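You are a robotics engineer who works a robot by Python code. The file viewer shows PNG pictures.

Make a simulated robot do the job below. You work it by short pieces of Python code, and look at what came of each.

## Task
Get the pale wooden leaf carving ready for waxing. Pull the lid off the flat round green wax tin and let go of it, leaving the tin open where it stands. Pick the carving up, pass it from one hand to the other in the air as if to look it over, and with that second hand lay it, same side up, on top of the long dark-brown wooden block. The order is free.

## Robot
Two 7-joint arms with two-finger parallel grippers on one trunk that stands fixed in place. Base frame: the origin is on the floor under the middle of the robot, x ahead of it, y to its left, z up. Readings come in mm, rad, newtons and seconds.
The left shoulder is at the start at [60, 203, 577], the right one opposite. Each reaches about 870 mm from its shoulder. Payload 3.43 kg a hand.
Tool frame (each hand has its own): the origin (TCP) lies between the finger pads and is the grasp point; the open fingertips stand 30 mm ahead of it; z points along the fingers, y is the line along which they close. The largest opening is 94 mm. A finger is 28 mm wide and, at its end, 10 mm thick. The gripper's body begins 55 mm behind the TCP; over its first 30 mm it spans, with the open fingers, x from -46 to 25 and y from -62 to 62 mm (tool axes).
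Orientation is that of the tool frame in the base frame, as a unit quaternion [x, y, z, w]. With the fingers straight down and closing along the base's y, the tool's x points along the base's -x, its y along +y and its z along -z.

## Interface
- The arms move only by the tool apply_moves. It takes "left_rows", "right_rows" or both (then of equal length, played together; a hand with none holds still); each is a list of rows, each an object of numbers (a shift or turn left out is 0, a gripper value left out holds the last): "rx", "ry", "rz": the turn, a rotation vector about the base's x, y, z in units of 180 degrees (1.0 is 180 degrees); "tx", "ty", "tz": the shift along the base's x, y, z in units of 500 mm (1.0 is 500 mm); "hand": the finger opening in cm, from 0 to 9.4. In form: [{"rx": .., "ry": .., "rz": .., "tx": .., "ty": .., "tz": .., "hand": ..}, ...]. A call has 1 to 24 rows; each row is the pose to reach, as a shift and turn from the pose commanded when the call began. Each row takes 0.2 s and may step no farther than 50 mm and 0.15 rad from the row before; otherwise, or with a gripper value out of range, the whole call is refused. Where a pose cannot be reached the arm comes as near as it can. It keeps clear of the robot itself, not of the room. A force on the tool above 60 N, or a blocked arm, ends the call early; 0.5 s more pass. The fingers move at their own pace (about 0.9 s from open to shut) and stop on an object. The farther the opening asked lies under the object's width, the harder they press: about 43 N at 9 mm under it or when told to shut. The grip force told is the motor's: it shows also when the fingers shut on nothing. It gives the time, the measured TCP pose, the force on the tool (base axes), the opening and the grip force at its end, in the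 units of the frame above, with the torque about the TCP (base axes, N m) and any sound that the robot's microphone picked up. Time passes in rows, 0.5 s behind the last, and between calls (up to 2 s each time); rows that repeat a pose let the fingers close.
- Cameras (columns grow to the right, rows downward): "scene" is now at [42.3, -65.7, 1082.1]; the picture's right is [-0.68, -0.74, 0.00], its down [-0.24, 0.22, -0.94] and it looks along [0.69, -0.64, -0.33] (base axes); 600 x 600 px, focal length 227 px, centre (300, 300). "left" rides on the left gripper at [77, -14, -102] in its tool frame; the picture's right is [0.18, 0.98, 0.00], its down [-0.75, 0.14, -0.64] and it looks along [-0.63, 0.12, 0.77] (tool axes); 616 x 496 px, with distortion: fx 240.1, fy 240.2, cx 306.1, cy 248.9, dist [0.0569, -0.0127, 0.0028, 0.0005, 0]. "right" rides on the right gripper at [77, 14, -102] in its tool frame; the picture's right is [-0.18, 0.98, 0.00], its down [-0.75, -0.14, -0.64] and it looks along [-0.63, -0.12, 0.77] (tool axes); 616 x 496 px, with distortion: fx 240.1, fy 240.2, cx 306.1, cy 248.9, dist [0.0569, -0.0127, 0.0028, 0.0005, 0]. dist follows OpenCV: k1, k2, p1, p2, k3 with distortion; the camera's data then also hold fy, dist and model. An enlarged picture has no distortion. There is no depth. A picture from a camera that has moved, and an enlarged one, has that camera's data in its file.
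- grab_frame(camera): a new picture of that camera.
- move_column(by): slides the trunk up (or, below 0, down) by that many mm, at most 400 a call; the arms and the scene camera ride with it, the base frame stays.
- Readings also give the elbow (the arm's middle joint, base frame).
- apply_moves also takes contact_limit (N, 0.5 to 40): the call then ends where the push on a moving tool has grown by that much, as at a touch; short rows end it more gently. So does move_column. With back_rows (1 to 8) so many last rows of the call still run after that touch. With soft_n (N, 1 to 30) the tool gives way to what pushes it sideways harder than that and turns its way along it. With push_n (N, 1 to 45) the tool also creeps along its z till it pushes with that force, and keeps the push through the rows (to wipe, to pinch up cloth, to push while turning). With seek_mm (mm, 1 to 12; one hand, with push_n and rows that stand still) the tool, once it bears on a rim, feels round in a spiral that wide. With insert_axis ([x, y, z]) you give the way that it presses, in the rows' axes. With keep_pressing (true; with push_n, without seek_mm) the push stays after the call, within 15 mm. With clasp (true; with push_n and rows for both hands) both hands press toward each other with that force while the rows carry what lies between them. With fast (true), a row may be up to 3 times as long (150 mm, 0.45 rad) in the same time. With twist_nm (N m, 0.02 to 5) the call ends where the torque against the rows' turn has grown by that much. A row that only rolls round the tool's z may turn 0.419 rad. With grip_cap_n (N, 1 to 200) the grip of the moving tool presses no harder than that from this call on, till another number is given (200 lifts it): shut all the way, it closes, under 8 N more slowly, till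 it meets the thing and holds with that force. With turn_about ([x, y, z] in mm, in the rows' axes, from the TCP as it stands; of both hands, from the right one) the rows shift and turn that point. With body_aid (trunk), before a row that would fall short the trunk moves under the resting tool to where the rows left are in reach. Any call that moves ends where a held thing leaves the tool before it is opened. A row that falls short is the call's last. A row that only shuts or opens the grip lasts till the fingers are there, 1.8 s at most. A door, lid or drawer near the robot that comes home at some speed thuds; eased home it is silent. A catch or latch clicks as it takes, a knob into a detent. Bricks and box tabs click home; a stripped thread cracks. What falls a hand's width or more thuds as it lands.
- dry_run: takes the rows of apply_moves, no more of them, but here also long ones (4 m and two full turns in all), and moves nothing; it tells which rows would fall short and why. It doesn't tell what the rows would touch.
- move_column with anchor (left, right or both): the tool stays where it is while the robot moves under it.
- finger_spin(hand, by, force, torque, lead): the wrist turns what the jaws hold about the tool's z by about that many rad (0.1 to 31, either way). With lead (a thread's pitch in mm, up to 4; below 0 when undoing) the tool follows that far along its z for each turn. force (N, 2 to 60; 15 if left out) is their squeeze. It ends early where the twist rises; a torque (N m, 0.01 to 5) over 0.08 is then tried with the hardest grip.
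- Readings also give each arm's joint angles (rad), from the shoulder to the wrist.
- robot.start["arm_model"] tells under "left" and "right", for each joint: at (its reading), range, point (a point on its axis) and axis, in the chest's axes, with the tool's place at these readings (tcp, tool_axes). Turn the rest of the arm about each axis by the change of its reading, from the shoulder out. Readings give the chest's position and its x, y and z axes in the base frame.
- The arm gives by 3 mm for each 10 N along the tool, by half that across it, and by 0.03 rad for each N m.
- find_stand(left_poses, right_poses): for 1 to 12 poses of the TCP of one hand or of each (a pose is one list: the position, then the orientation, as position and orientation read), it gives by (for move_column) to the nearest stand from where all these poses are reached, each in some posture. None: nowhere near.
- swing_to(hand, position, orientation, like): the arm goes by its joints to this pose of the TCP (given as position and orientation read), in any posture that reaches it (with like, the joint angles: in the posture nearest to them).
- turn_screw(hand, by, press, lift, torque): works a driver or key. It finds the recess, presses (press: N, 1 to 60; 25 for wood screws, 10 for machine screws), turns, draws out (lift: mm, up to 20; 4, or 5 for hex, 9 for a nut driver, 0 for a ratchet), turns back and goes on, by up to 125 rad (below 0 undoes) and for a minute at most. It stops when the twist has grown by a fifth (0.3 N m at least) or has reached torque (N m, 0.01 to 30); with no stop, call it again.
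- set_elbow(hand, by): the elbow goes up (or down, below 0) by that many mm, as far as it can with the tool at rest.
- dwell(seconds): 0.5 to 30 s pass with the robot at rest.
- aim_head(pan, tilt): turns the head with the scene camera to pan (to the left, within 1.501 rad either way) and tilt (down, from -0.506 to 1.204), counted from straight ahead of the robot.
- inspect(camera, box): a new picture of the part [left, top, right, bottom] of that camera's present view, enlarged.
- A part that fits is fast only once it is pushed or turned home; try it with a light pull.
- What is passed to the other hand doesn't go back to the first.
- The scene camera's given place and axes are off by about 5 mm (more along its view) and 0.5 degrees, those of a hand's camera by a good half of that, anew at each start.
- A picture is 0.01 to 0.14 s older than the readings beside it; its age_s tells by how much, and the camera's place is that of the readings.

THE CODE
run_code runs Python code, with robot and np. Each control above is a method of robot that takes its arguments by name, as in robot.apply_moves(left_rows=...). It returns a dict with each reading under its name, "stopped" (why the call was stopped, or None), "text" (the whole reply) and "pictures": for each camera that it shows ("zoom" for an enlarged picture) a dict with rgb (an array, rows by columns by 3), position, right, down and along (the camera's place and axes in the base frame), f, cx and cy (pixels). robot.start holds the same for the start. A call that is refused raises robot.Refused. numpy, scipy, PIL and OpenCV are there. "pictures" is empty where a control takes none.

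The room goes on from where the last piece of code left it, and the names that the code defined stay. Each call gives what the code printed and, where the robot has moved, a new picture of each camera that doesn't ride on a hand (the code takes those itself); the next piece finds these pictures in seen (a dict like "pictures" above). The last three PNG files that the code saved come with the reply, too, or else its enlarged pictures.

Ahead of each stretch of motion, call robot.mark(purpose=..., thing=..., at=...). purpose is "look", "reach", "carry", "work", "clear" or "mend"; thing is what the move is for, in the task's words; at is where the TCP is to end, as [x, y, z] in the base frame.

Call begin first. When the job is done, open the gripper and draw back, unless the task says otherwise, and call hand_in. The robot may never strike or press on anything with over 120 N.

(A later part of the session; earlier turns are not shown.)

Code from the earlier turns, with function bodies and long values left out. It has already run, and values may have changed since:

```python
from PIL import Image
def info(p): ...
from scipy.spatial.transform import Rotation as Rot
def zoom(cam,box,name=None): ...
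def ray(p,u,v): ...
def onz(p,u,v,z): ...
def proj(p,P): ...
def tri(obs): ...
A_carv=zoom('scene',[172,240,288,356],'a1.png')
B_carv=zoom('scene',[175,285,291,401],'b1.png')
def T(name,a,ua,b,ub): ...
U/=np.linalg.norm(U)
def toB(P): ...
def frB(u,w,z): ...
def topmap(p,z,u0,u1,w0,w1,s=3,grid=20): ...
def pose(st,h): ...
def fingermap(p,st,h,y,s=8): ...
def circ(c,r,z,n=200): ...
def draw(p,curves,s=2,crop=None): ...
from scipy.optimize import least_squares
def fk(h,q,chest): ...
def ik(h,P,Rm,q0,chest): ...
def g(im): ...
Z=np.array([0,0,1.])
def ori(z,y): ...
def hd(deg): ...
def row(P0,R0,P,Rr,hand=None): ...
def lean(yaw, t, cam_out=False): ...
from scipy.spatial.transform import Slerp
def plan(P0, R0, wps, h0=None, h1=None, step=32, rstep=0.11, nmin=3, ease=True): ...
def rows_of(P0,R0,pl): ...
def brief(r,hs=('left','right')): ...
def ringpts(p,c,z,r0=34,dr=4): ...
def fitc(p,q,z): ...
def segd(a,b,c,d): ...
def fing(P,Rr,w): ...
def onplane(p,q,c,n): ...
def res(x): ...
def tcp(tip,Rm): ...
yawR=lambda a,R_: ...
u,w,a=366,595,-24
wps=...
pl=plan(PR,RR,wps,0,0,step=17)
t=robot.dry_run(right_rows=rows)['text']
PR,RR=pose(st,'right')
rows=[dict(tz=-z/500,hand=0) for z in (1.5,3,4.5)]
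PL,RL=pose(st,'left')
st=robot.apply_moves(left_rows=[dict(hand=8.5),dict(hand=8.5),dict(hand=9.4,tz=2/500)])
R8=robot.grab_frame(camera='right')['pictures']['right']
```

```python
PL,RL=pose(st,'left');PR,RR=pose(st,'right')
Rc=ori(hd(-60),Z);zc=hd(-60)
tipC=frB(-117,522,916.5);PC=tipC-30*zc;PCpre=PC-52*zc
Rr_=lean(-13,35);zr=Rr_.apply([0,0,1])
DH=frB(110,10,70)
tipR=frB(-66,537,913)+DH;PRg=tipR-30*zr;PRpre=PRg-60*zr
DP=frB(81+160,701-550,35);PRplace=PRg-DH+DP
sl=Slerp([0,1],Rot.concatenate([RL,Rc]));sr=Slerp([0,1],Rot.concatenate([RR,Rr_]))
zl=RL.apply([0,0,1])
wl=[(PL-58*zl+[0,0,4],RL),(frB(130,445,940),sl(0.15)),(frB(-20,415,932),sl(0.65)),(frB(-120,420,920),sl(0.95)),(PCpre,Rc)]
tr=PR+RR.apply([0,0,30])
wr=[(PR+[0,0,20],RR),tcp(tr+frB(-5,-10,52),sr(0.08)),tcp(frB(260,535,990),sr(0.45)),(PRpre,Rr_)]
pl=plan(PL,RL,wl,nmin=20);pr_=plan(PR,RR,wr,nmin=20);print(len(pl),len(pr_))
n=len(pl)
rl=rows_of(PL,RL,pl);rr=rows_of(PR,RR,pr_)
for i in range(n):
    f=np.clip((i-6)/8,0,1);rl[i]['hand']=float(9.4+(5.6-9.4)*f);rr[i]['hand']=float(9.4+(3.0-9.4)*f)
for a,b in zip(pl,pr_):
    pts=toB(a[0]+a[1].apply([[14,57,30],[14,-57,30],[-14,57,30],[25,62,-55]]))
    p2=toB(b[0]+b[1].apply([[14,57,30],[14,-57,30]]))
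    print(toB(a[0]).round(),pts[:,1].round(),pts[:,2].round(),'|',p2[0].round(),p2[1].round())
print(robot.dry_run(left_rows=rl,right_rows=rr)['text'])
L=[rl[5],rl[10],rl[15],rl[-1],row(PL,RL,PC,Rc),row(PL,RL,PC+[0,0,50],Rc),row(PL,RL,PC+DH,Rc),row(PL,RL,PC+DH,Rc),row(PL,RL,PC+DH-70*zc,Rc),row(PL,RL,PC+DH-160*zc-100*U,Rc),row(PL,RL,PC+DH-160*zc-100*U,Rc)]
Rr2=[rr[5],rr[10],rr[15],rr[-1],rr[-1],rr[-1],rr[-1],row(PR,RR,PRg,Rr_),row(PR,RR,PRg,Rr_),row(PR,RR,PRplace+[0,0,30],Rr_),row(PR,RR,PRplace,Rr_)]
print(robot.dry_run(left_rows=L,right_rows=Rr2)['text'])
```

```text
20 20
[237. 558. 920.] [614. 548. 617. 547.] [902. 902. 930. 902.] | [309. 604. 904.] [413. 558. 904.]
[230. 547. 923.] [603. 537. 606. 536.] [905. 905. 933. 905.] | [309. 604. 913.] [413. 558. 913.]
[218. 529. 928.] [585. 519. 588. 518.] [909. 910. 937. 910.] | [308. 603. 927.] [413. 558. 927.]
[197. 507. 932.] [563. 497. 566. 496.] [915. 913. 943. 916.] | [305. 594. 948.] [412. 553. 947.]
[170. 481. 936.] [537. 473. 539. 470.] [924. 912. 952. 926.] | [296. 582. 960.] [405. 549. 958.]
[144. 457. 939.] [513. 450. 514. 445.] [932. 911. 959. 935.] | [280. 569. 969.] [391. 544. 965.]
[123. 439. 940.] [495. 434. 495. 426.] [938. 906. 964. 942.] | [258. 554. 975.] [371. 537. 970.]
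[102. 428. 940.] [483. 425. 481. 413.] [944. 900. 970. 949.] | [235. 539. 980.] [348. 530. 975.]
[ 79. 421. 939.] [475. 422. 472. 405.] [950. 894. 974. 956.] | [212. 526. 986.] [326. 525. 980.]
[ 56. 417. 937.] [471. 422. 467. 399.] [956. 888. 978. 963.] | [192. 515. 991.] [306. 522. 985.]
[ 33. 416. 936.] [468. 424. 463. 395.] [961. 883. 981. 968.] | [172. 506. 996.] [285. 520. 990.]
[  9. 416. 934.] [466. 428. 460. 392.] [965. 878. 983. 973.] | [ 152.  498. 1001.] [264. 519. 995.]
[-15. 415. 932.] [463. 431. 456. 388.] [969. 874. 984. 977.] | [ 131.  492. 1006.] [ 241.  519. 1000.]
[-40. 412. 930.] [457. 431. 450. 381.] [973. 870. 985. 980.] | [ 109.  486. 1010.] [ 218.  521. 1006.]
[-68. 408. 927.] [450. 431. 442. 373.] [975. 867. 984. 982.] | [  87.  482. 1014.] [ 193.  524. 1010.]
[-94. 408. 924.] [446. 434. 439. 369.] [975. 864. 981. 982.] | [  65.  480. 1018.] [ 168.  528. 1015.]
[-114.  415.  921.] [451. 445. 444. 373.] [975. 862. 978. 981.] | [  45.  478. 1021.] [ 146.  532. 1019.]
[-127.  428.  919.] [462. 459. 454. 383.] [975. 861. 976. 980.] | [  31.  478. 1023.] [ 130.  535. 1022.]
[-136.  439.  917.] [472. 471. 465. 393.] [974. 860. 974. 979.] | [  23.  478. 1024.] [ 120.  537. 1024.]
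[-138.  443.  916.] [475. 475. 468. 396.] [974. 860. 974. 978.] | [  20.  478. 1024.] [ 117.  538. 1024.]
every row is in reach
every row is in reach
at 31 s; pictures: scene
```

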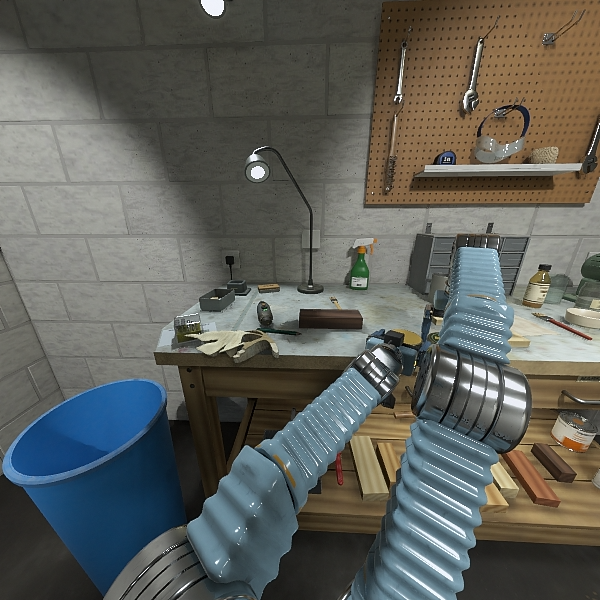

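```python
robot.mark(purpose='reach',thing='pale wooden leaf carving',at=PC.tolist())
st=robot.apply_moves(left_rows=rl,right_rows=rr,grip_cap_n=200);brief(st);print(PCpre,Rc.as_quat(),PRpre,Rr_.as_quat())
L9=robot.grab_frame(camera='left')['pictures']['left'];R9=robot.grab_frame(camera='right')['pictures']['right']
Image.fromarray(np.hstack([L9['rgb'],R9['rgb']])).save('lr.png')
S9=zoom('scene',[175,285,291,401],'s.png')
S9t=zoom('scene',[365,290,475,400],'s2.png')
```

```text
t 35.6 stopped None
left [411.6, -214.0, 917.4] B [-139.19  442.53  917.4 ] [0.682, 0.184, 0.185, 0.683] F [0.4, -0.3, 0.0] M [0.0, 0.0, 0.05] w 56.0 0.2 q [-1.878, 0.693, -1.33, 2.028, -0.724, -0.798, -0.59] el [24.4, 79.6, 1013.0]
right [306.4, -406.3, 1055.8] B [  71.24  503.87 1055.8 ] [0.11, 0.947, -0.031, 0.3] F [-0.1, 0.9, -0.6] M [-0.03, 0.03, -0.01] w 29.6 0.1 q [1.588, -0.602, 0.407, 1.265, 0.597, 1.679, -0.742] el [77.2, -151.3, 1032.2]
left joints allow a turn about the tool's z of: [0.0, -6.283]
right joints allow a turn about the tool's z of: [4.014, -2.793]
chest position: [1.6, -1.2, 690.2]
[ 411.18 -214.82  916.5 ] [0.68 0.18 0.18 0.68] [ 305.88 -405.86 1056.72] [ 0.11  0.95 -0.03  0.3 ]
at 36 s; pictures: scene, lr.png, s.png, s2.png
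```

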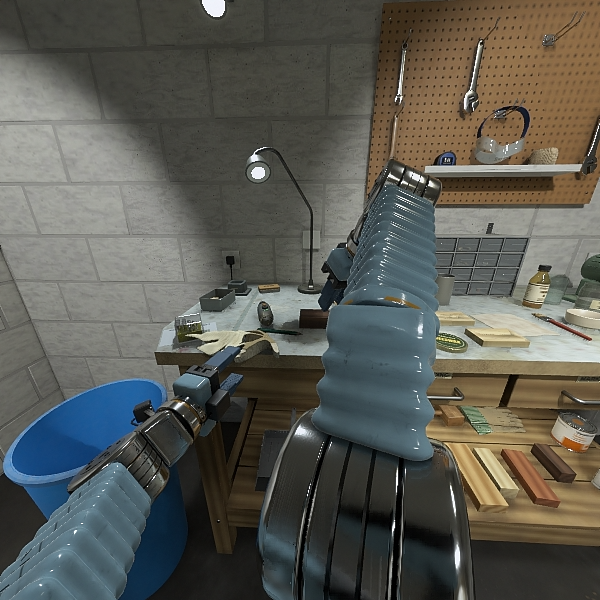

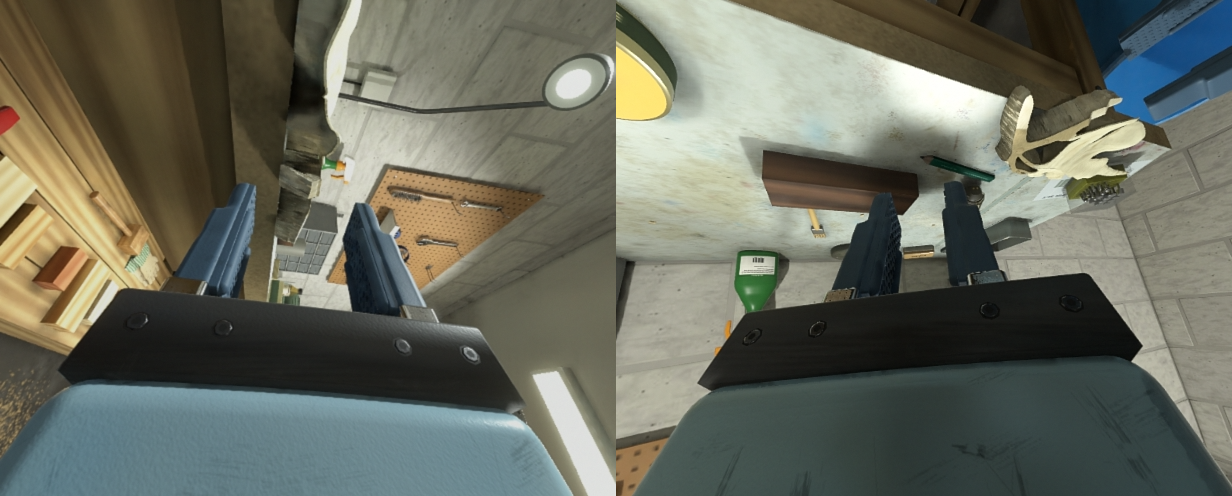

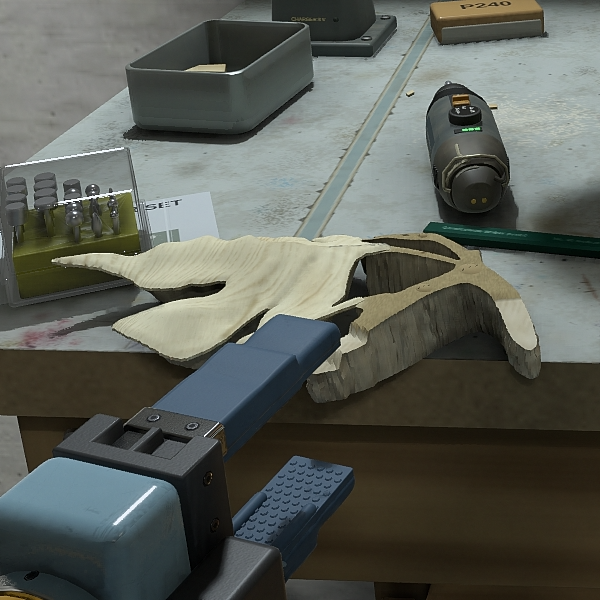

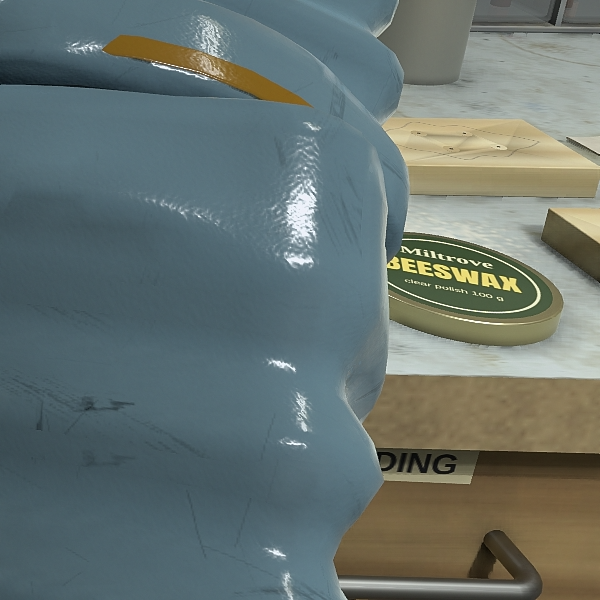

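```python
PL,RL=pose(st,'left');PR,RR=pose(st,'right')
L9z=zoom('left',[200,110,400,271]);R9z=zoom('right',[370,50,570,211],'r.png')
br=np.array([frB(-118,506,931.5),frB(-126,509,931.5),frB(-110,521,931.5),frB(-127,531,931.5),frB(-141.8,491.8,921),frB(-140,494.7,902.5)]+[frB(u,528.8,902.5) for u in range(-200,0,5)])
Image.fromarray(draw(L9z,fing(PL,RL,56)+[br],2)).save('l.png')
Image.fromarray(draw(S9,fing(PL,RL,56)+[br],2,(150,200,600,600))).save('s.png')
for uv in [(293,456),(352,468)]: print(toB(onz(S9,*uv,PL[2]-28.5)))
print(toB(PL+RL.apply([[14,-28.5,30],[-14,-28.5,30]])))
```

```text
[-145.14  476.44  888.9 ]
[-118.71  469.83  888.9 ]
[[-145.07  475.17  888.97]
 [-118.    468.01  888.94]]
at 36 s; pictures: r.png, l.png, s.png
```

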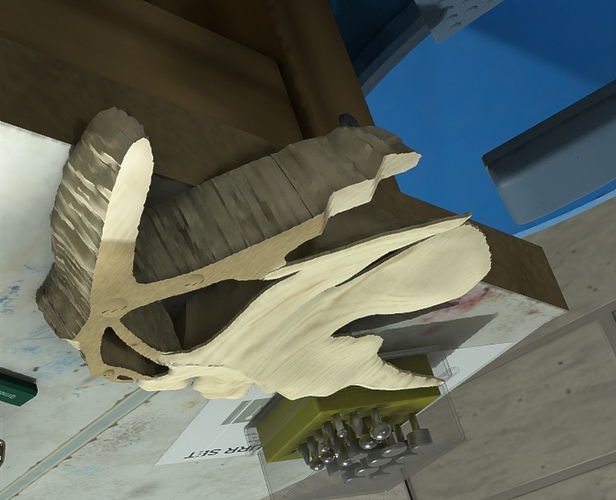

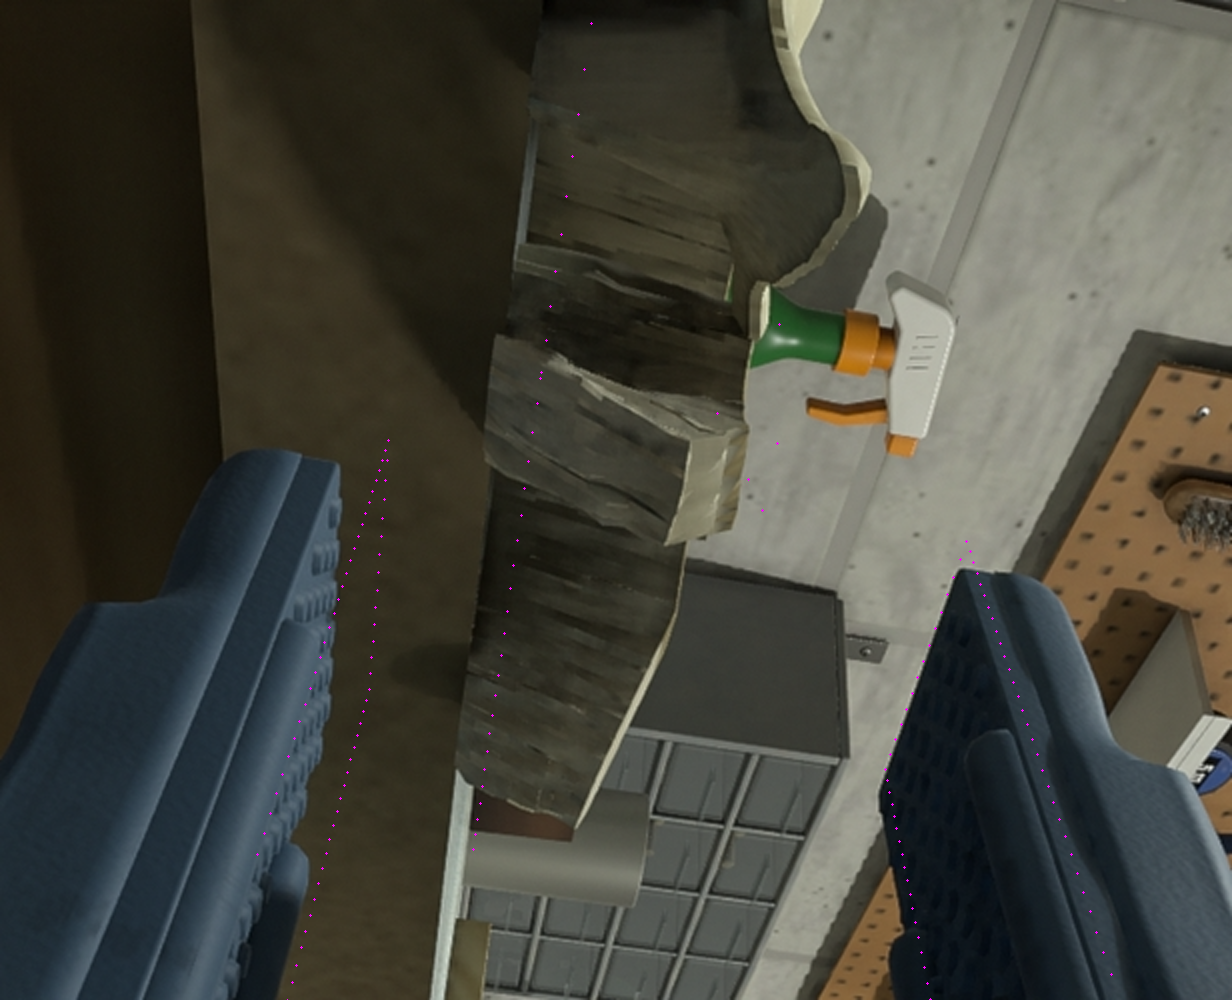

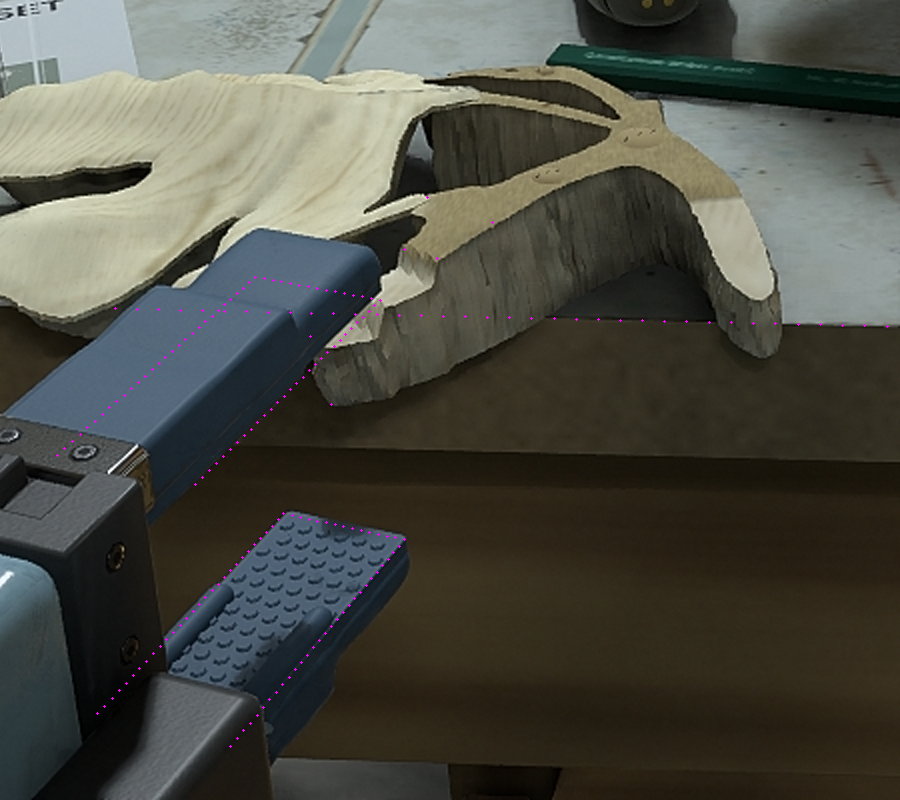

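```python
PC=frB(-118,522.5,915.7)-30*zc
robot.mark(purpose='reach',thing='pale wooden leaf carving',at=PC.tolist())
rows=rows_of(PL,RL,plan(PL,RL,[(PC,RL)],5.6,4.6,nmin=4))
st=robot.apply_moves(left_rows=rows,contact_limit=4);brief(st,['left'])
S10a=zoom('scene',[175,285,291,401],'s0.png')
if not st['stopped']:
    st=robot.apply_moves(left_rows=[dict(hand=0)]*2);brief(st,['left'])
S10=zoom('scene',[175,285,291,401],'s.png');L10z=zoom('left',[200,110,400,271],'l.png')
```

```text
t 38.3 stopped None
left [438.1, -260.8, 914.4] B [-124.78  494.35  914.4 ] [0.681, 0.182, 0.186, 0.684] F [0.3, 0.3, -0.2] M [0.03, 0.0, 0.0] w 45.0 0.0 q [-1.726, 0.775, -1.176, 1.859, -0.679, -0.75, -0.576] el [51.3, 47.2, 998.7]
left joints allow a turn about the tool's z of: [0.0, -6.283]
chest position: [1.7, -1.3, 690.3]
t 39.2 stopped None
left [437.7, -260.2, 918.3] B [-124.92  493.64  918.3 ] [0.676, 0.183, 0.184, 0.69] F [-0.9, 0.2, 5.9] M [-0.57, -0.05, -0.03] w 30.4 42.5 q [-1.726, 0.775, -1.176, 1.861, -0.661, -0.761, -0.579] el [51.3, 47.2, 998.7]
left_mean force: [-0.33, 0.57, 3.63]
right_mean force: [0.28, -0.05, -0.02]
left joints allow a turn about the tool's z of: [0.0, -6.283]
chest position: [1.4, -1.1, 690.3]
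at 39 s; pictures: scene, s0.png, s.png, l.png
```

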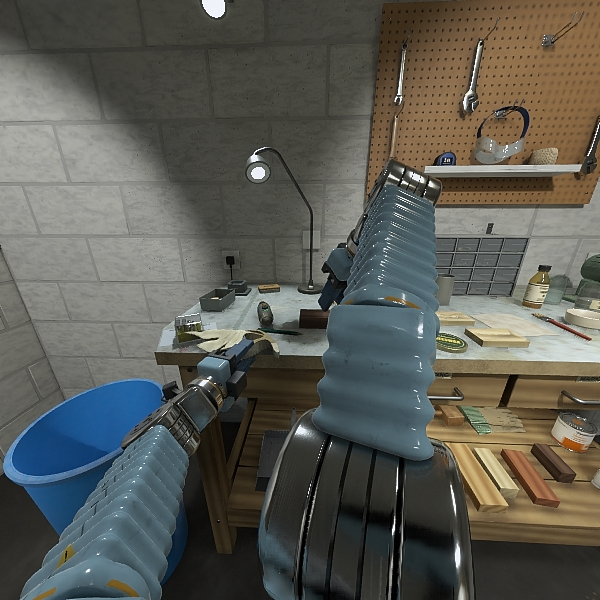

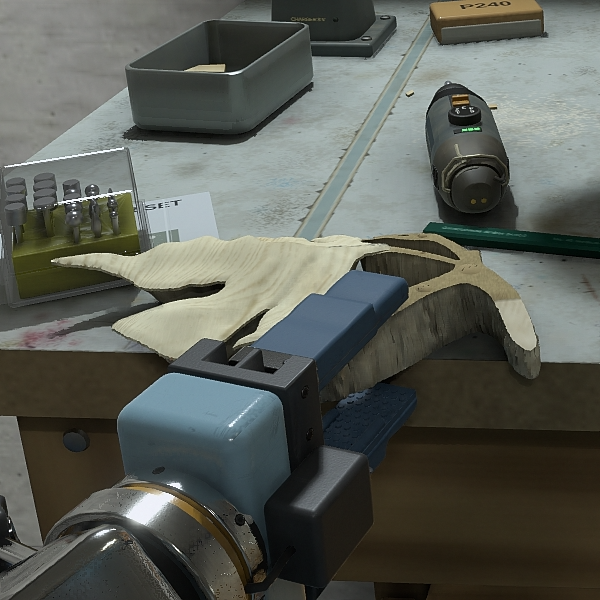

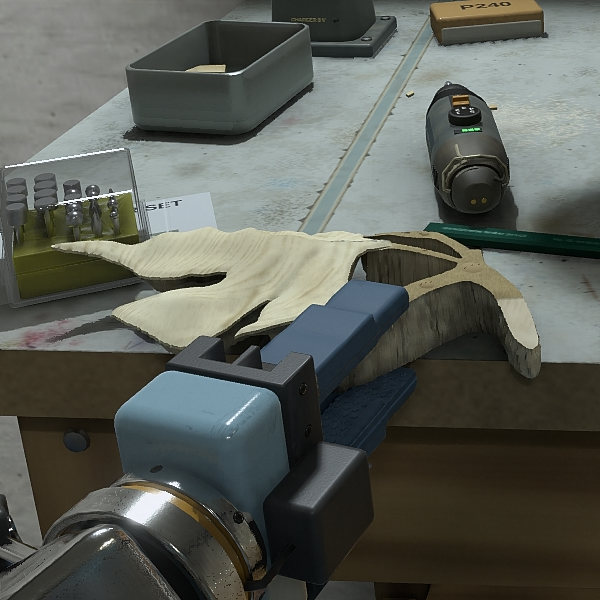

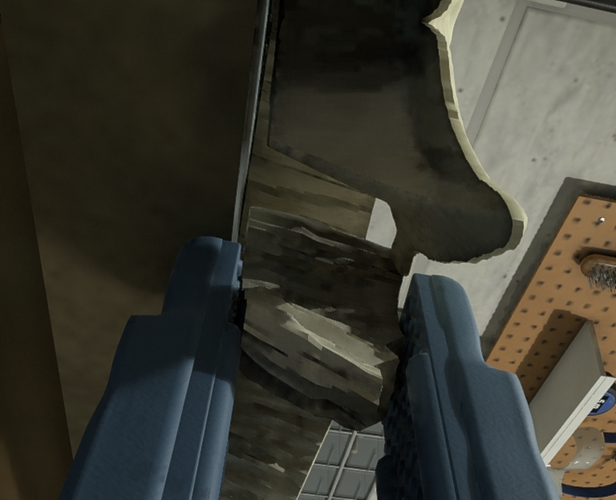

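```python
PL,RL=pose(st,'left')
wl=[(PL+frB(3,-6,28),RL),(PL+frB(45,-2,60),RL),(PL+frB(111,10,71),RL)]
rows=rows_of(PL,RL,plan(PL,RL,wl,0,0,step=16));print(len(rows),robot.dry_run(left_rows=rows)['text'])
robot.mark(purpose='carry',thing='pale wooden leaf carving, up to the other hand',at=wl[-1][0].tolist())
st=robot.apply_moves(left_rows=rows);brief(st)
L11=robot.grab_frame(camera='left')['pictures']['left'];R11=robot.grab_frame(camera='right')['pictures']['right']
Image.fromarray(np.hstack([L11['rgb'],R11['rgb']])).save('lr.png')
S11=zoom('scene',[222,255,346,379],'s.png');R11z=zoom('right',[250,10,550,252],'r.png')
```

```text
10 every row is in reach
t 41.4 stopped None
left [365.7, -345.9, 985.2] B [-13.4  503.19 985.2 ] [0.683, 0.184, 0.185, 0.682] F [-0.6, -0.4, -1.8] M [0.05, 0.07, -0.02] w 30.6 42.3 q [-1.773, 0.707, -0.949, 1.59, -0.691, -0.325, -0.564] el [41.4, 60.4, 1006.8]
right [306.4, -406.6, 1055.9] B [  71.46  504.08 1055.9 ] [0.111, 0.947, -0.032, 0.301] F [-1.0, -0.4, -0.4] M [0.03, 0.0, 0.04] w 29.6 0.0 q [1.588, -0.6, 0.407, 1.264, 0.597, 1.681, -0.74] el [77.2, -151.3, 1032.2]
left joints allow a turn about the tool's z of: [0.0, -6.283]
chest position: [1.6, -1.5, 689.9]
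at 41 s; pictures: scene, lr.png, s.png, r.png
```

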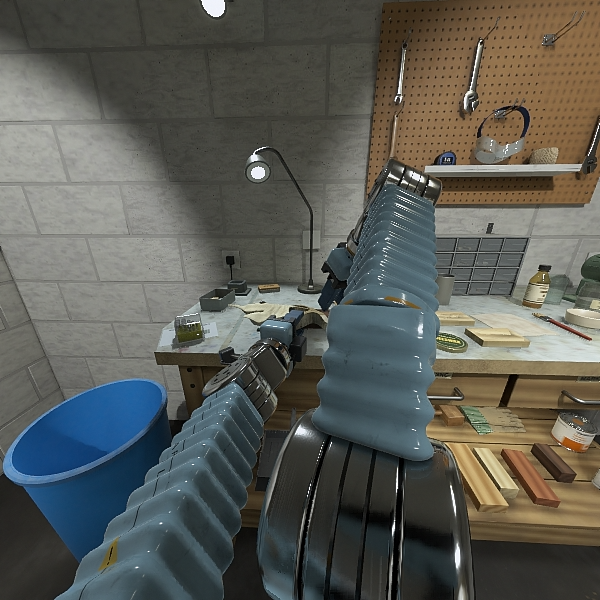

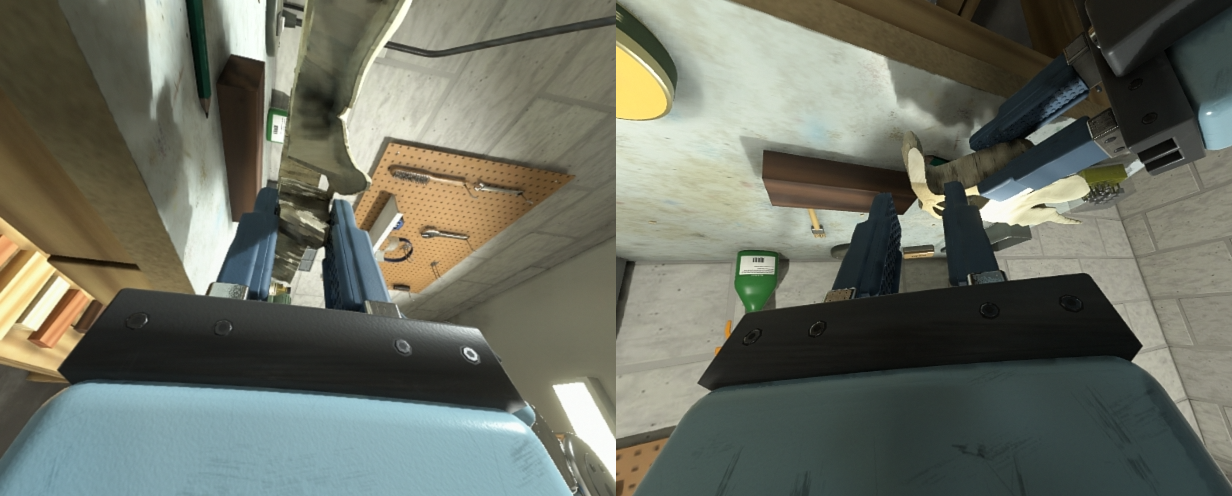

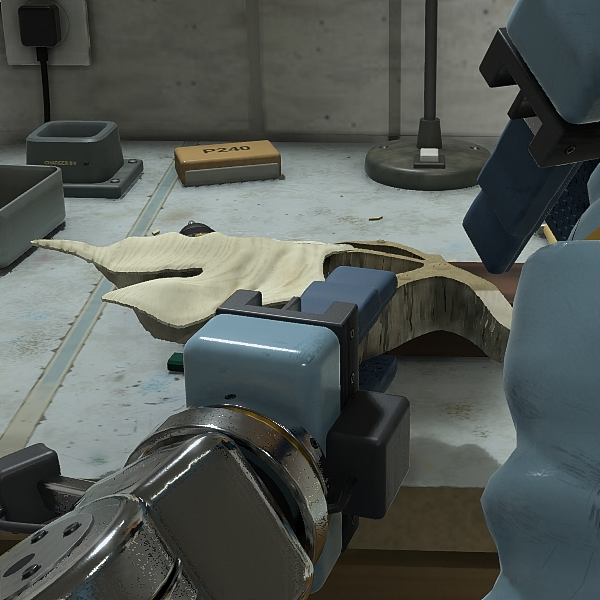

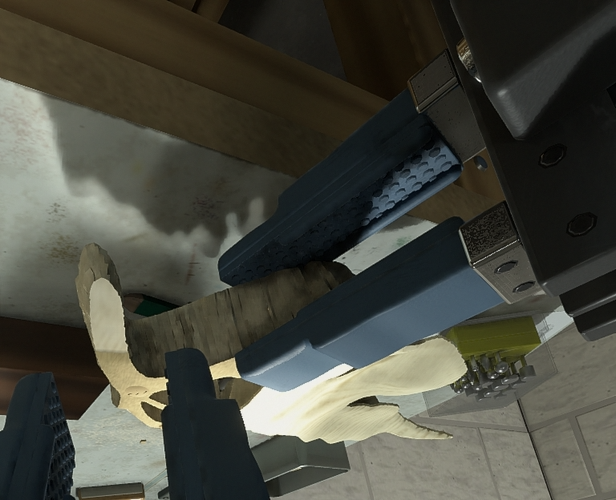

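```python
PL,RL=pose(st,'left');PR,RR=pose(st,'right')
M=dict(tip=np.array([596.2,-194.6,931.3]),tip2=np.array([539.5,-200.8,919]),notch=np.array([532.6,-251,924.5]),hole=frB(-92.5,563,931.5),knob=frB(-84,579,931.5),bi=frB(-68,531,931.3),bo=frB(-57,534,931.3),et=np.array([395.5,-323.6,921.9]),eb=np.array([403.1,-330,900.8]))
C0=frB(-160,550,917)
def fitpose(obs,t0,offs=True):
    def tf(x,P): return Rot.from_rotvec(x[3:6]).apply(P-C0)+C0+x[:3]
    def res(x):
        out=[]
        for p,k,uv,ci in obs:
            o,d=ray(p,*uv);v=tf(x,M[k])+(x[6:9] if ci else 0)-o;out+=list(v-d*(v@d))
        return np.r_[out,x[6:9]*0.4]
    s=least_squares(res,np.r_[t0,np.zeros(6)],loss='soft_l1')
    print('t',toB(s.x[:3]),'rot deg (about u,w,z)',np.degrees(toB(s.x[3:6])),'cam off',toB(s.x[6:9]),'res',np.linalg.norm(s.fun[:-3].reshape(-1,3),axis=1))
    return s.x,(lambda P:tf(s.x,P))
obs=[(S11,'tip',(31,242),0),(S11,'tip2',(103,298),0),(S11,'notch',(203,269),0),(S11,'hole',(424,265),0),(S11,'knob',(441,255),0),(S11,'bi',(475,291),0),(S11,'bo',(499,290),0),
(R11z,'tip',(453,436),1),(R11z,'bi',(129,358),1),(R11z,'bo',(98,362),1),(R11z,'et',(101,279),1),(R11z,'eb',(92,243),1)]
xh,tfh=fitpose(obs,DH)
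outl=np.array([frB(*a) for a in [(-86,546.5,931.5),(-78,544,931.5),(-72,538,931.5),(-68,531,931.5),(-57,534,931.5),(-65,547,931.5),(-78,562,931.5),(-95,541,931.5),(-105,528,931.5),(-86,546.5,902),(-72,538,902),(-68,531,902),(-57,534,902),(-65,547,902),(-95,541,902)]]+[M['et'],M['eb']])
print(RR.inv().apply(tfh(outl)-PR))
print('target tip in tool',RR.inv().apply(tfh(frB(-66,537,913))-PR))
R11y=zoom('right',[240,110,380,223])
Image.fromarray(draw(R11y,[tfh(outl)]+fing(PR,RR,30),2)).save('r.png')
Image.fromarray(draw(S11,[tfh(outl)]+fing(PR,RR,30),3,(300,120,600,420))).save('s.png')
```

```text
t [111.42   9.28  71.19] rot deg (about u,w,z) [-2.89  2.88  0.11] cam off [ 2.01 -3.26  0.61] res [0.38 0.64 0.63 0.5  0.31 1.06 0.9  0.77 1.35 3.   1.27 1.02]
[[-23.16  10.73  85.95]
 [-17.86   5.23  82.5 ]
 [-11.13   3.26  77.73]
 [ -4.63   3.51  72.96]
 [ -1.64  -7.41  71.63]
 [-13.97  -7.4   80.64]
 [-29.9   -4.17  92.03]
 [-23.57  21.25  85.42]
 [-19.42  36.55  81.19]
 [ -5.79  12.58 109.71]
 [  6.25   5.11 101.49]
 [ 12.75   5.37  96.72]
 [ 15.73  -5.56  95.39]
 [  3.41  -5.54 104.4 ]
 [ -6.19  23.11 109.19]
 [ 24.1    0.72  64.08]
 [ 29.53  -2.4   86.54]]
target tip in tool [ 3.16 -0.16 90.51]
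at 41 s; pictures: r.png, s.png
```

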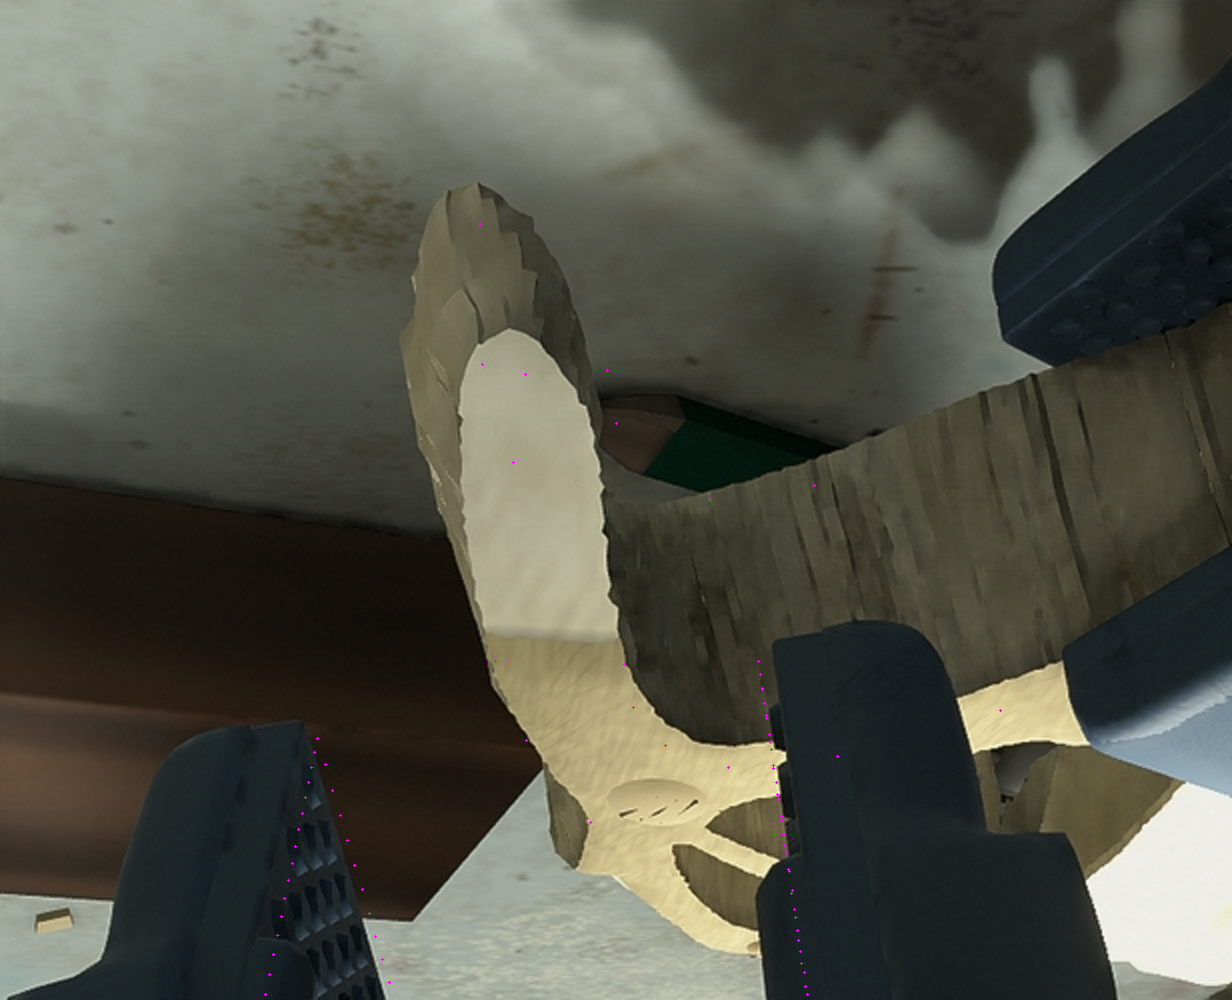

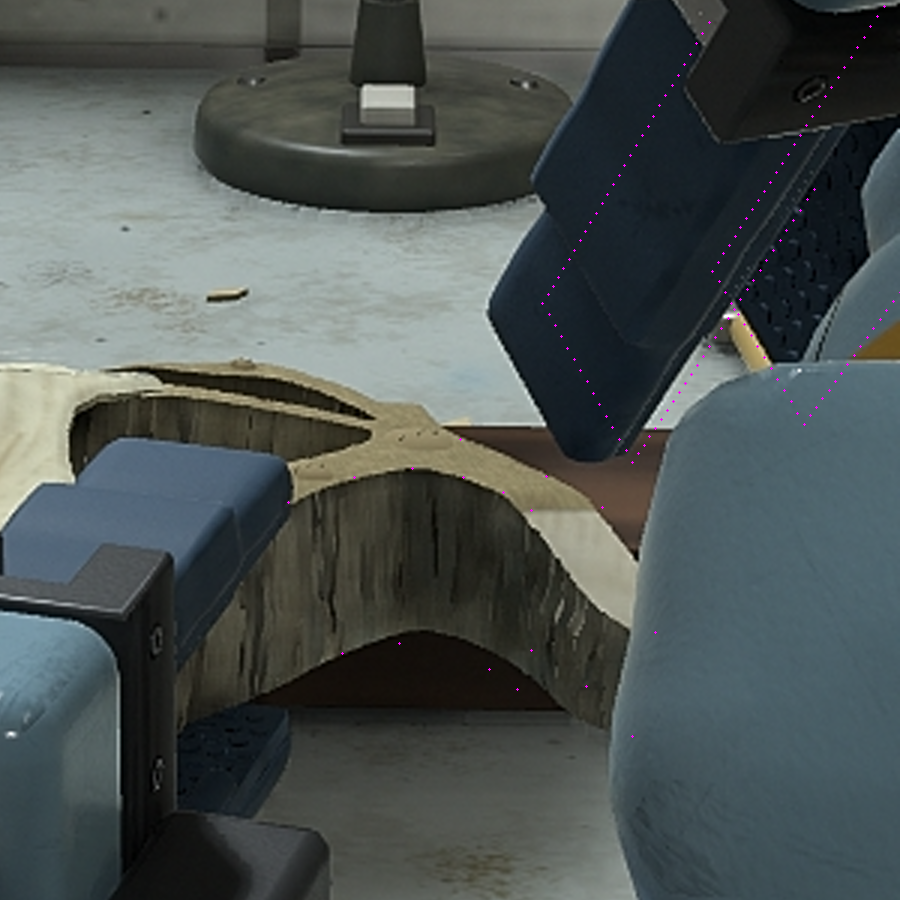

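```python
Rh=Rot.from_rotvec(xh[3:6])*Rr_
Pg2,_=tcp(tfh(frB(-65.3,537.3,913)),Rh)
rows=rows_of(PR,RR,plan(PR,RR,[(Pg2-Rh.apply([0,0,28]),Rh),(Pg2,Rh)],3.0,3.0,nmin=5))
t=robot.dry_run(right_rows=rows)['text'];print(t);assert 'every row' in t
robot.mark(purpose='reach',thing='pale wooden leaf carving, to take it over in the air',at=Pg2.tolist())
st=robot.apply_moves(right_rows=rows,left_rows=[dict(hand=0)]*len(rows),contact_limit=3.5);brief(st);print(Pg2,Rh.as_quat())
R12=zoom('right',[220,120,400,265],'r.png');S12=zoom('scene',[222,255,346,379],'s.png')
```

```text
every row is in reach
t 44.2 stopped None
left [366.2, -345.5, 985.3] B [-14.03 503.27 985.3 ] [0.683, 0.184, 0.185, 0.682] F [-0.6, -0.8, -1.1] M [0.0, 0.03, -0.01] w 30.6 43.6 q [-1.773, 0.707, -0.951, 1.592, -0.693, -0.326, -0.564] el [39.4, 62.0, 1009.6]
right [337.5, -416.0, 1002.8] B [  56.15  532.74 1002.8 ] [0.115, 0.949, 0.0, 0.294] F [-0.1, -0.2, -0.1] M [-0.02, 0.0, 0.02] w 29.6 0.1 q [1.609, -0.599, 0.49, 1.433, 0.616, 1.548, -0.757] el [85.1, -148.4, 1032.5]
left joints allow a turn about the tool's z of: [0.0, -6.283]
right joints allow a turn about the tool's z of: [0.175, -2.793]
chest position: [1.7, -1.5, 690.1]
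[ 337.72 -416.3  1004.88] [ 0.12  0.95 -0.    0.29]
at 44 s; pictures: scene, r.png, s.png
```

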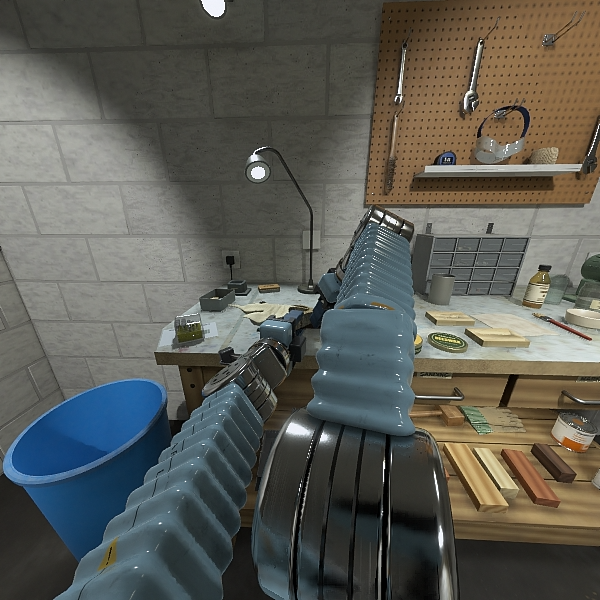

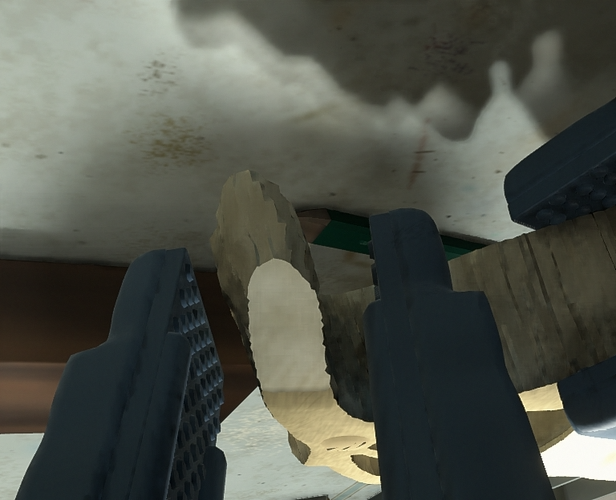

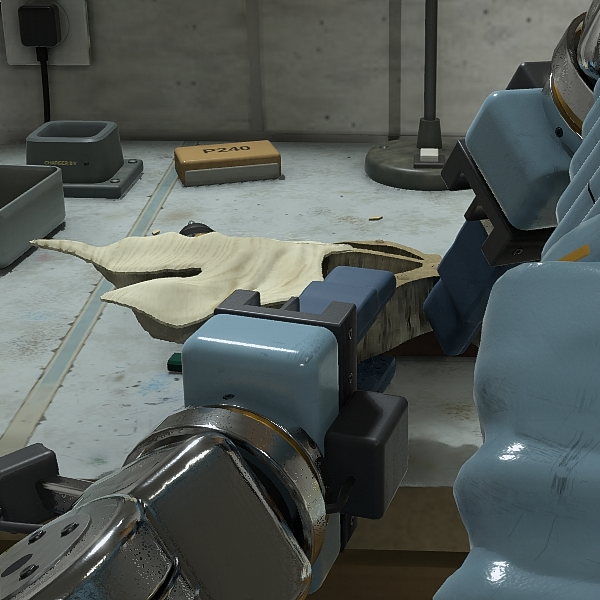

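```python
st=robot.apply_moves(right_rows=[dict(tz=2/500,hand=2.4),dict(tz=2/500,hand=0),dict(tz=2/500,hand=0)],left_rows=[dict(hand=0)]*3);brief(st)
R13=zoom('right',[220,120,400,265],'r.png');S13=zoom('scene',[222,255,346,379],'s.png')
```

```text
t 45.1 stopped None
left [367.2, -344.3, 986.1] B [-15.59 503.13 986.1 ] [0.684, 0.185, 0.189, 0.68] F [1.1, 1.9, 2.3] M [0.28, -0.01, 0.27] w 30.6 43.1 q [-1.775, 0.703, -0.951, 1.588, -0.7, -0.311, -0.564] el [40.1, 66.5, 1006.8]
right [338.4, -416.1, 1005.9] B [  55.58  533.45 1005.9 ] [0.117, 0.949, -0.011, 0.292] F [-0.7, -1.1, -0.3] M [-0.56, 0.25, -0.28] w 13.9 43.1 q [1.616, -0.604, 0.497, 1.426, 0.604, 1.543, -0.754] el [85.7, -148.1, 1031.9]
left_mean force: [0.64, 1.35, 2.36]
right_mean force: [-0.12, -2.02, -0.35]
left joints allow a turn about the tool's z of: [0.0, -6.283]
right joints allow a turn about the tool's z of: [0.175, -2.793]
chest position: [1.7, -1.5, 690.1]
at 45 s; pictures: scene, r.png, s.png
```

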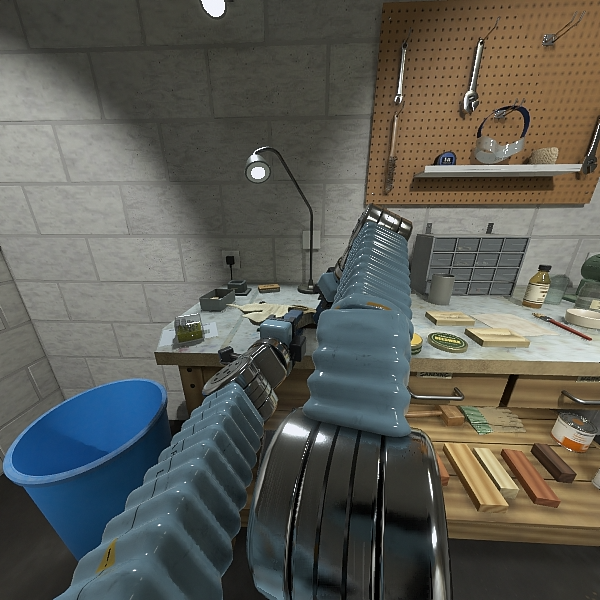

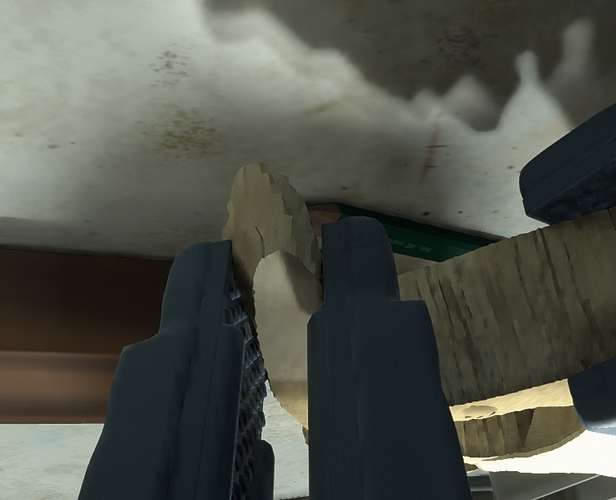

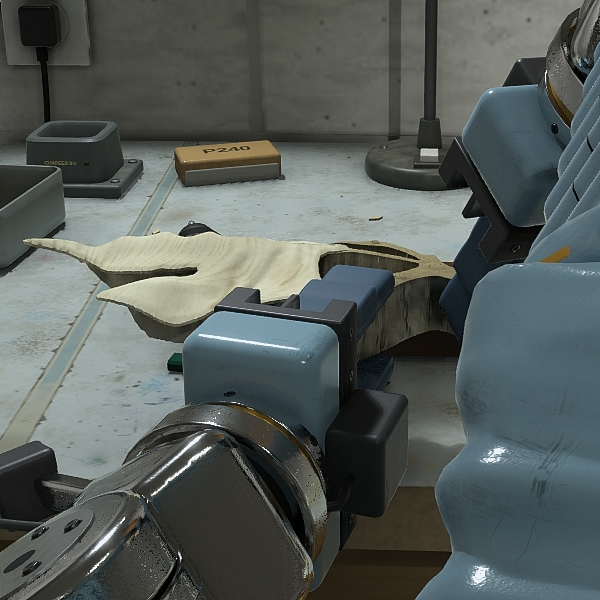

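```python
PL,RL=pose(st,'left');PR,RR=pose(st,'right')
zc_=RL.apply([0,0,1])
wl=[(PL-55*zc_,RL),(PL-135*zc_-70*U,RL)]
rows=[dict(hand=5.8)]+rows_of(PL,RL,plan(PL,RL,wl,5.8,5.8,step=22))
t=robot.dry_run(left_rows=rows)['text'];print(len(rows),t);assert 'every row' in t
robot.mark(purpose='clear',thing='pale wooden leaf carving, now in the right hand',at=wl[-1][0].tolist())
st=robot.apply_moves(left_rows=rows,right_rows=[dict(hand=0)]*len(rows));brief(st)
L14=robot.grab_frame(camera='left')['pictures']['left'];R14=robot.grab_frame(camera='right')['pictures']['right']
Image.fromarray(np.hstack([L14['rgb'],R14['rgb']])).save('lr.png')
S14=zoom('scene',[222,265,326,369],'s.png');L14z=zoom('left',[180,110,400,287],'l.png')
```

```text
9 every row is in reach
t 48.0 stopped None
left [346.8, -177.7, 986.5] B [-119.13  371.02  986.5 ] [0.683, 0.184, 0.184, 0.683] F [-0.5, -0.4, -0.3] M [0.02, 0.01, 0.03] w 58.6 0.0 q [-2.26, 0.225, -1.388, 2.061, -0.648, -0.33, -0.956] el [35.8, 233.5, 1034.7]
right [338.5, -416.4, 1005.6] B [  55.72  533.73 1005.6 ] [0.116, 0.949, -0.001, 0.292] F [-0.5, 0.0, 0.7] M [-0.05, 0.09, -0.02] w 11.8 43.1 q [1.611, -0.595, 0.494, 1.421, 0.611, 1.555, -0.752] el [83.7, -151.5, 1033.9]
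left joints allow a turn about the tool's z of: [2.094, -4.712]
right joints allow a turn about the tool's z of: [2.618, -2.793]
chest position: [1.6, -1.0, 690.2]
at 48 s; pictures: scene, lr.png, s.png, l.png
```

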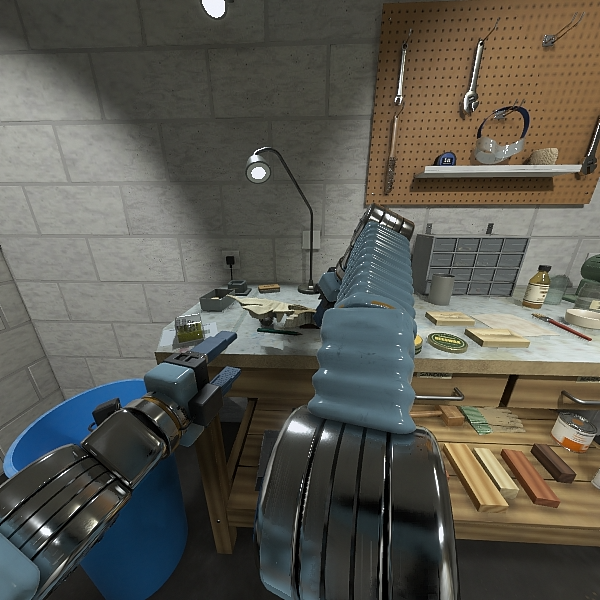

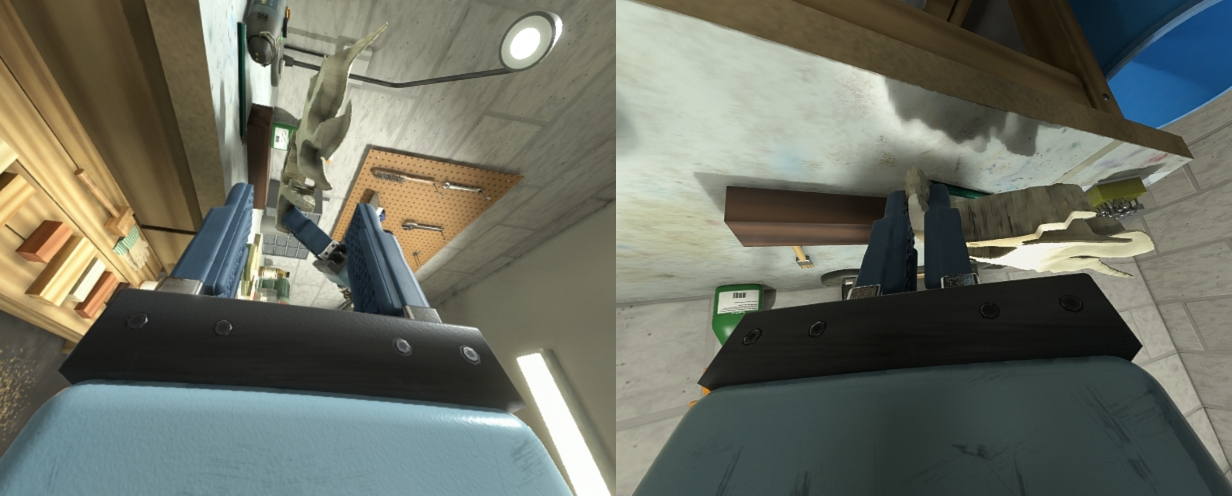

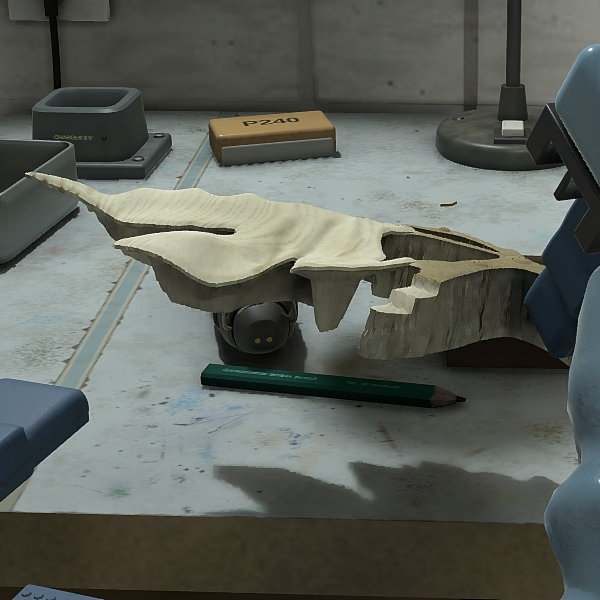

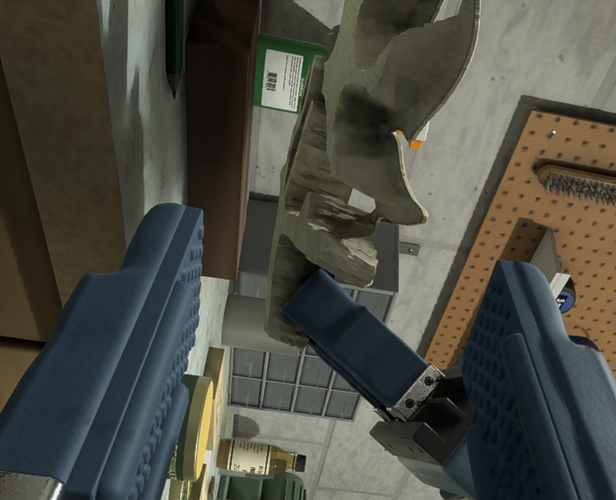

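```python
L14y=zoom('left',[210,0,500,234],'l.png');R14y=zoom('right',[340,150,560,327],'r.png');R14x=zoom('right',[220,120,400,265],'r2.png')
M['mt']=np.array([448.3,-246.9,920.9]);M['mb']=np.array([449,-250.3,901.9])
M['l2']=T('l2',A_carv,(210,322),B_carv,(235,348));M['l2r']=T('l2r',A_carv,(358,286),B_carv,(364,299))
for k,uv in dict(tip=(443,383),mt=(419,155),l2=(471,215),l2r=(265,277),et=(146,138),bi=(136,243),bo=(102,240),hole=(119,321),notch=(333,333)).items():
    print(k,toB(M[k]),proj(R9z,M[k])[0]-uv)
```

```text
l2 [ 472.52 -226.55  928.14] [[3.1, -0.4], [-2.7, 0.5]]
l2r [ 467.54 -285.82  930.62] [[-0.2, 0.0], [0.3, -0.1]]
tip [-283.3   559.52  931.3 ] [-8.05  2.88]
mt [-141.82  491.75  920.9 ] [-20.49  23.41]
l2 [-173.33  494.52  928.14] [-16.45  10.47]
l2r [-127.86  532.86  930.62] [-7.84  8.13]
et [-50.23 508.54 921.9 ] [-6.33 13.89]
bi [-68.  531.  931.3] [-2.55  5.78]
bo [-57.  534.  931.3] [-2.2   8.62]
hole [-92.5 563.  931.5] [-2.32  4.3 ]
notch [-198.46  554.33  924.5 ] [-10.37   5.31]
at 48 s; pictures: l.png, r.png, r2.png
```

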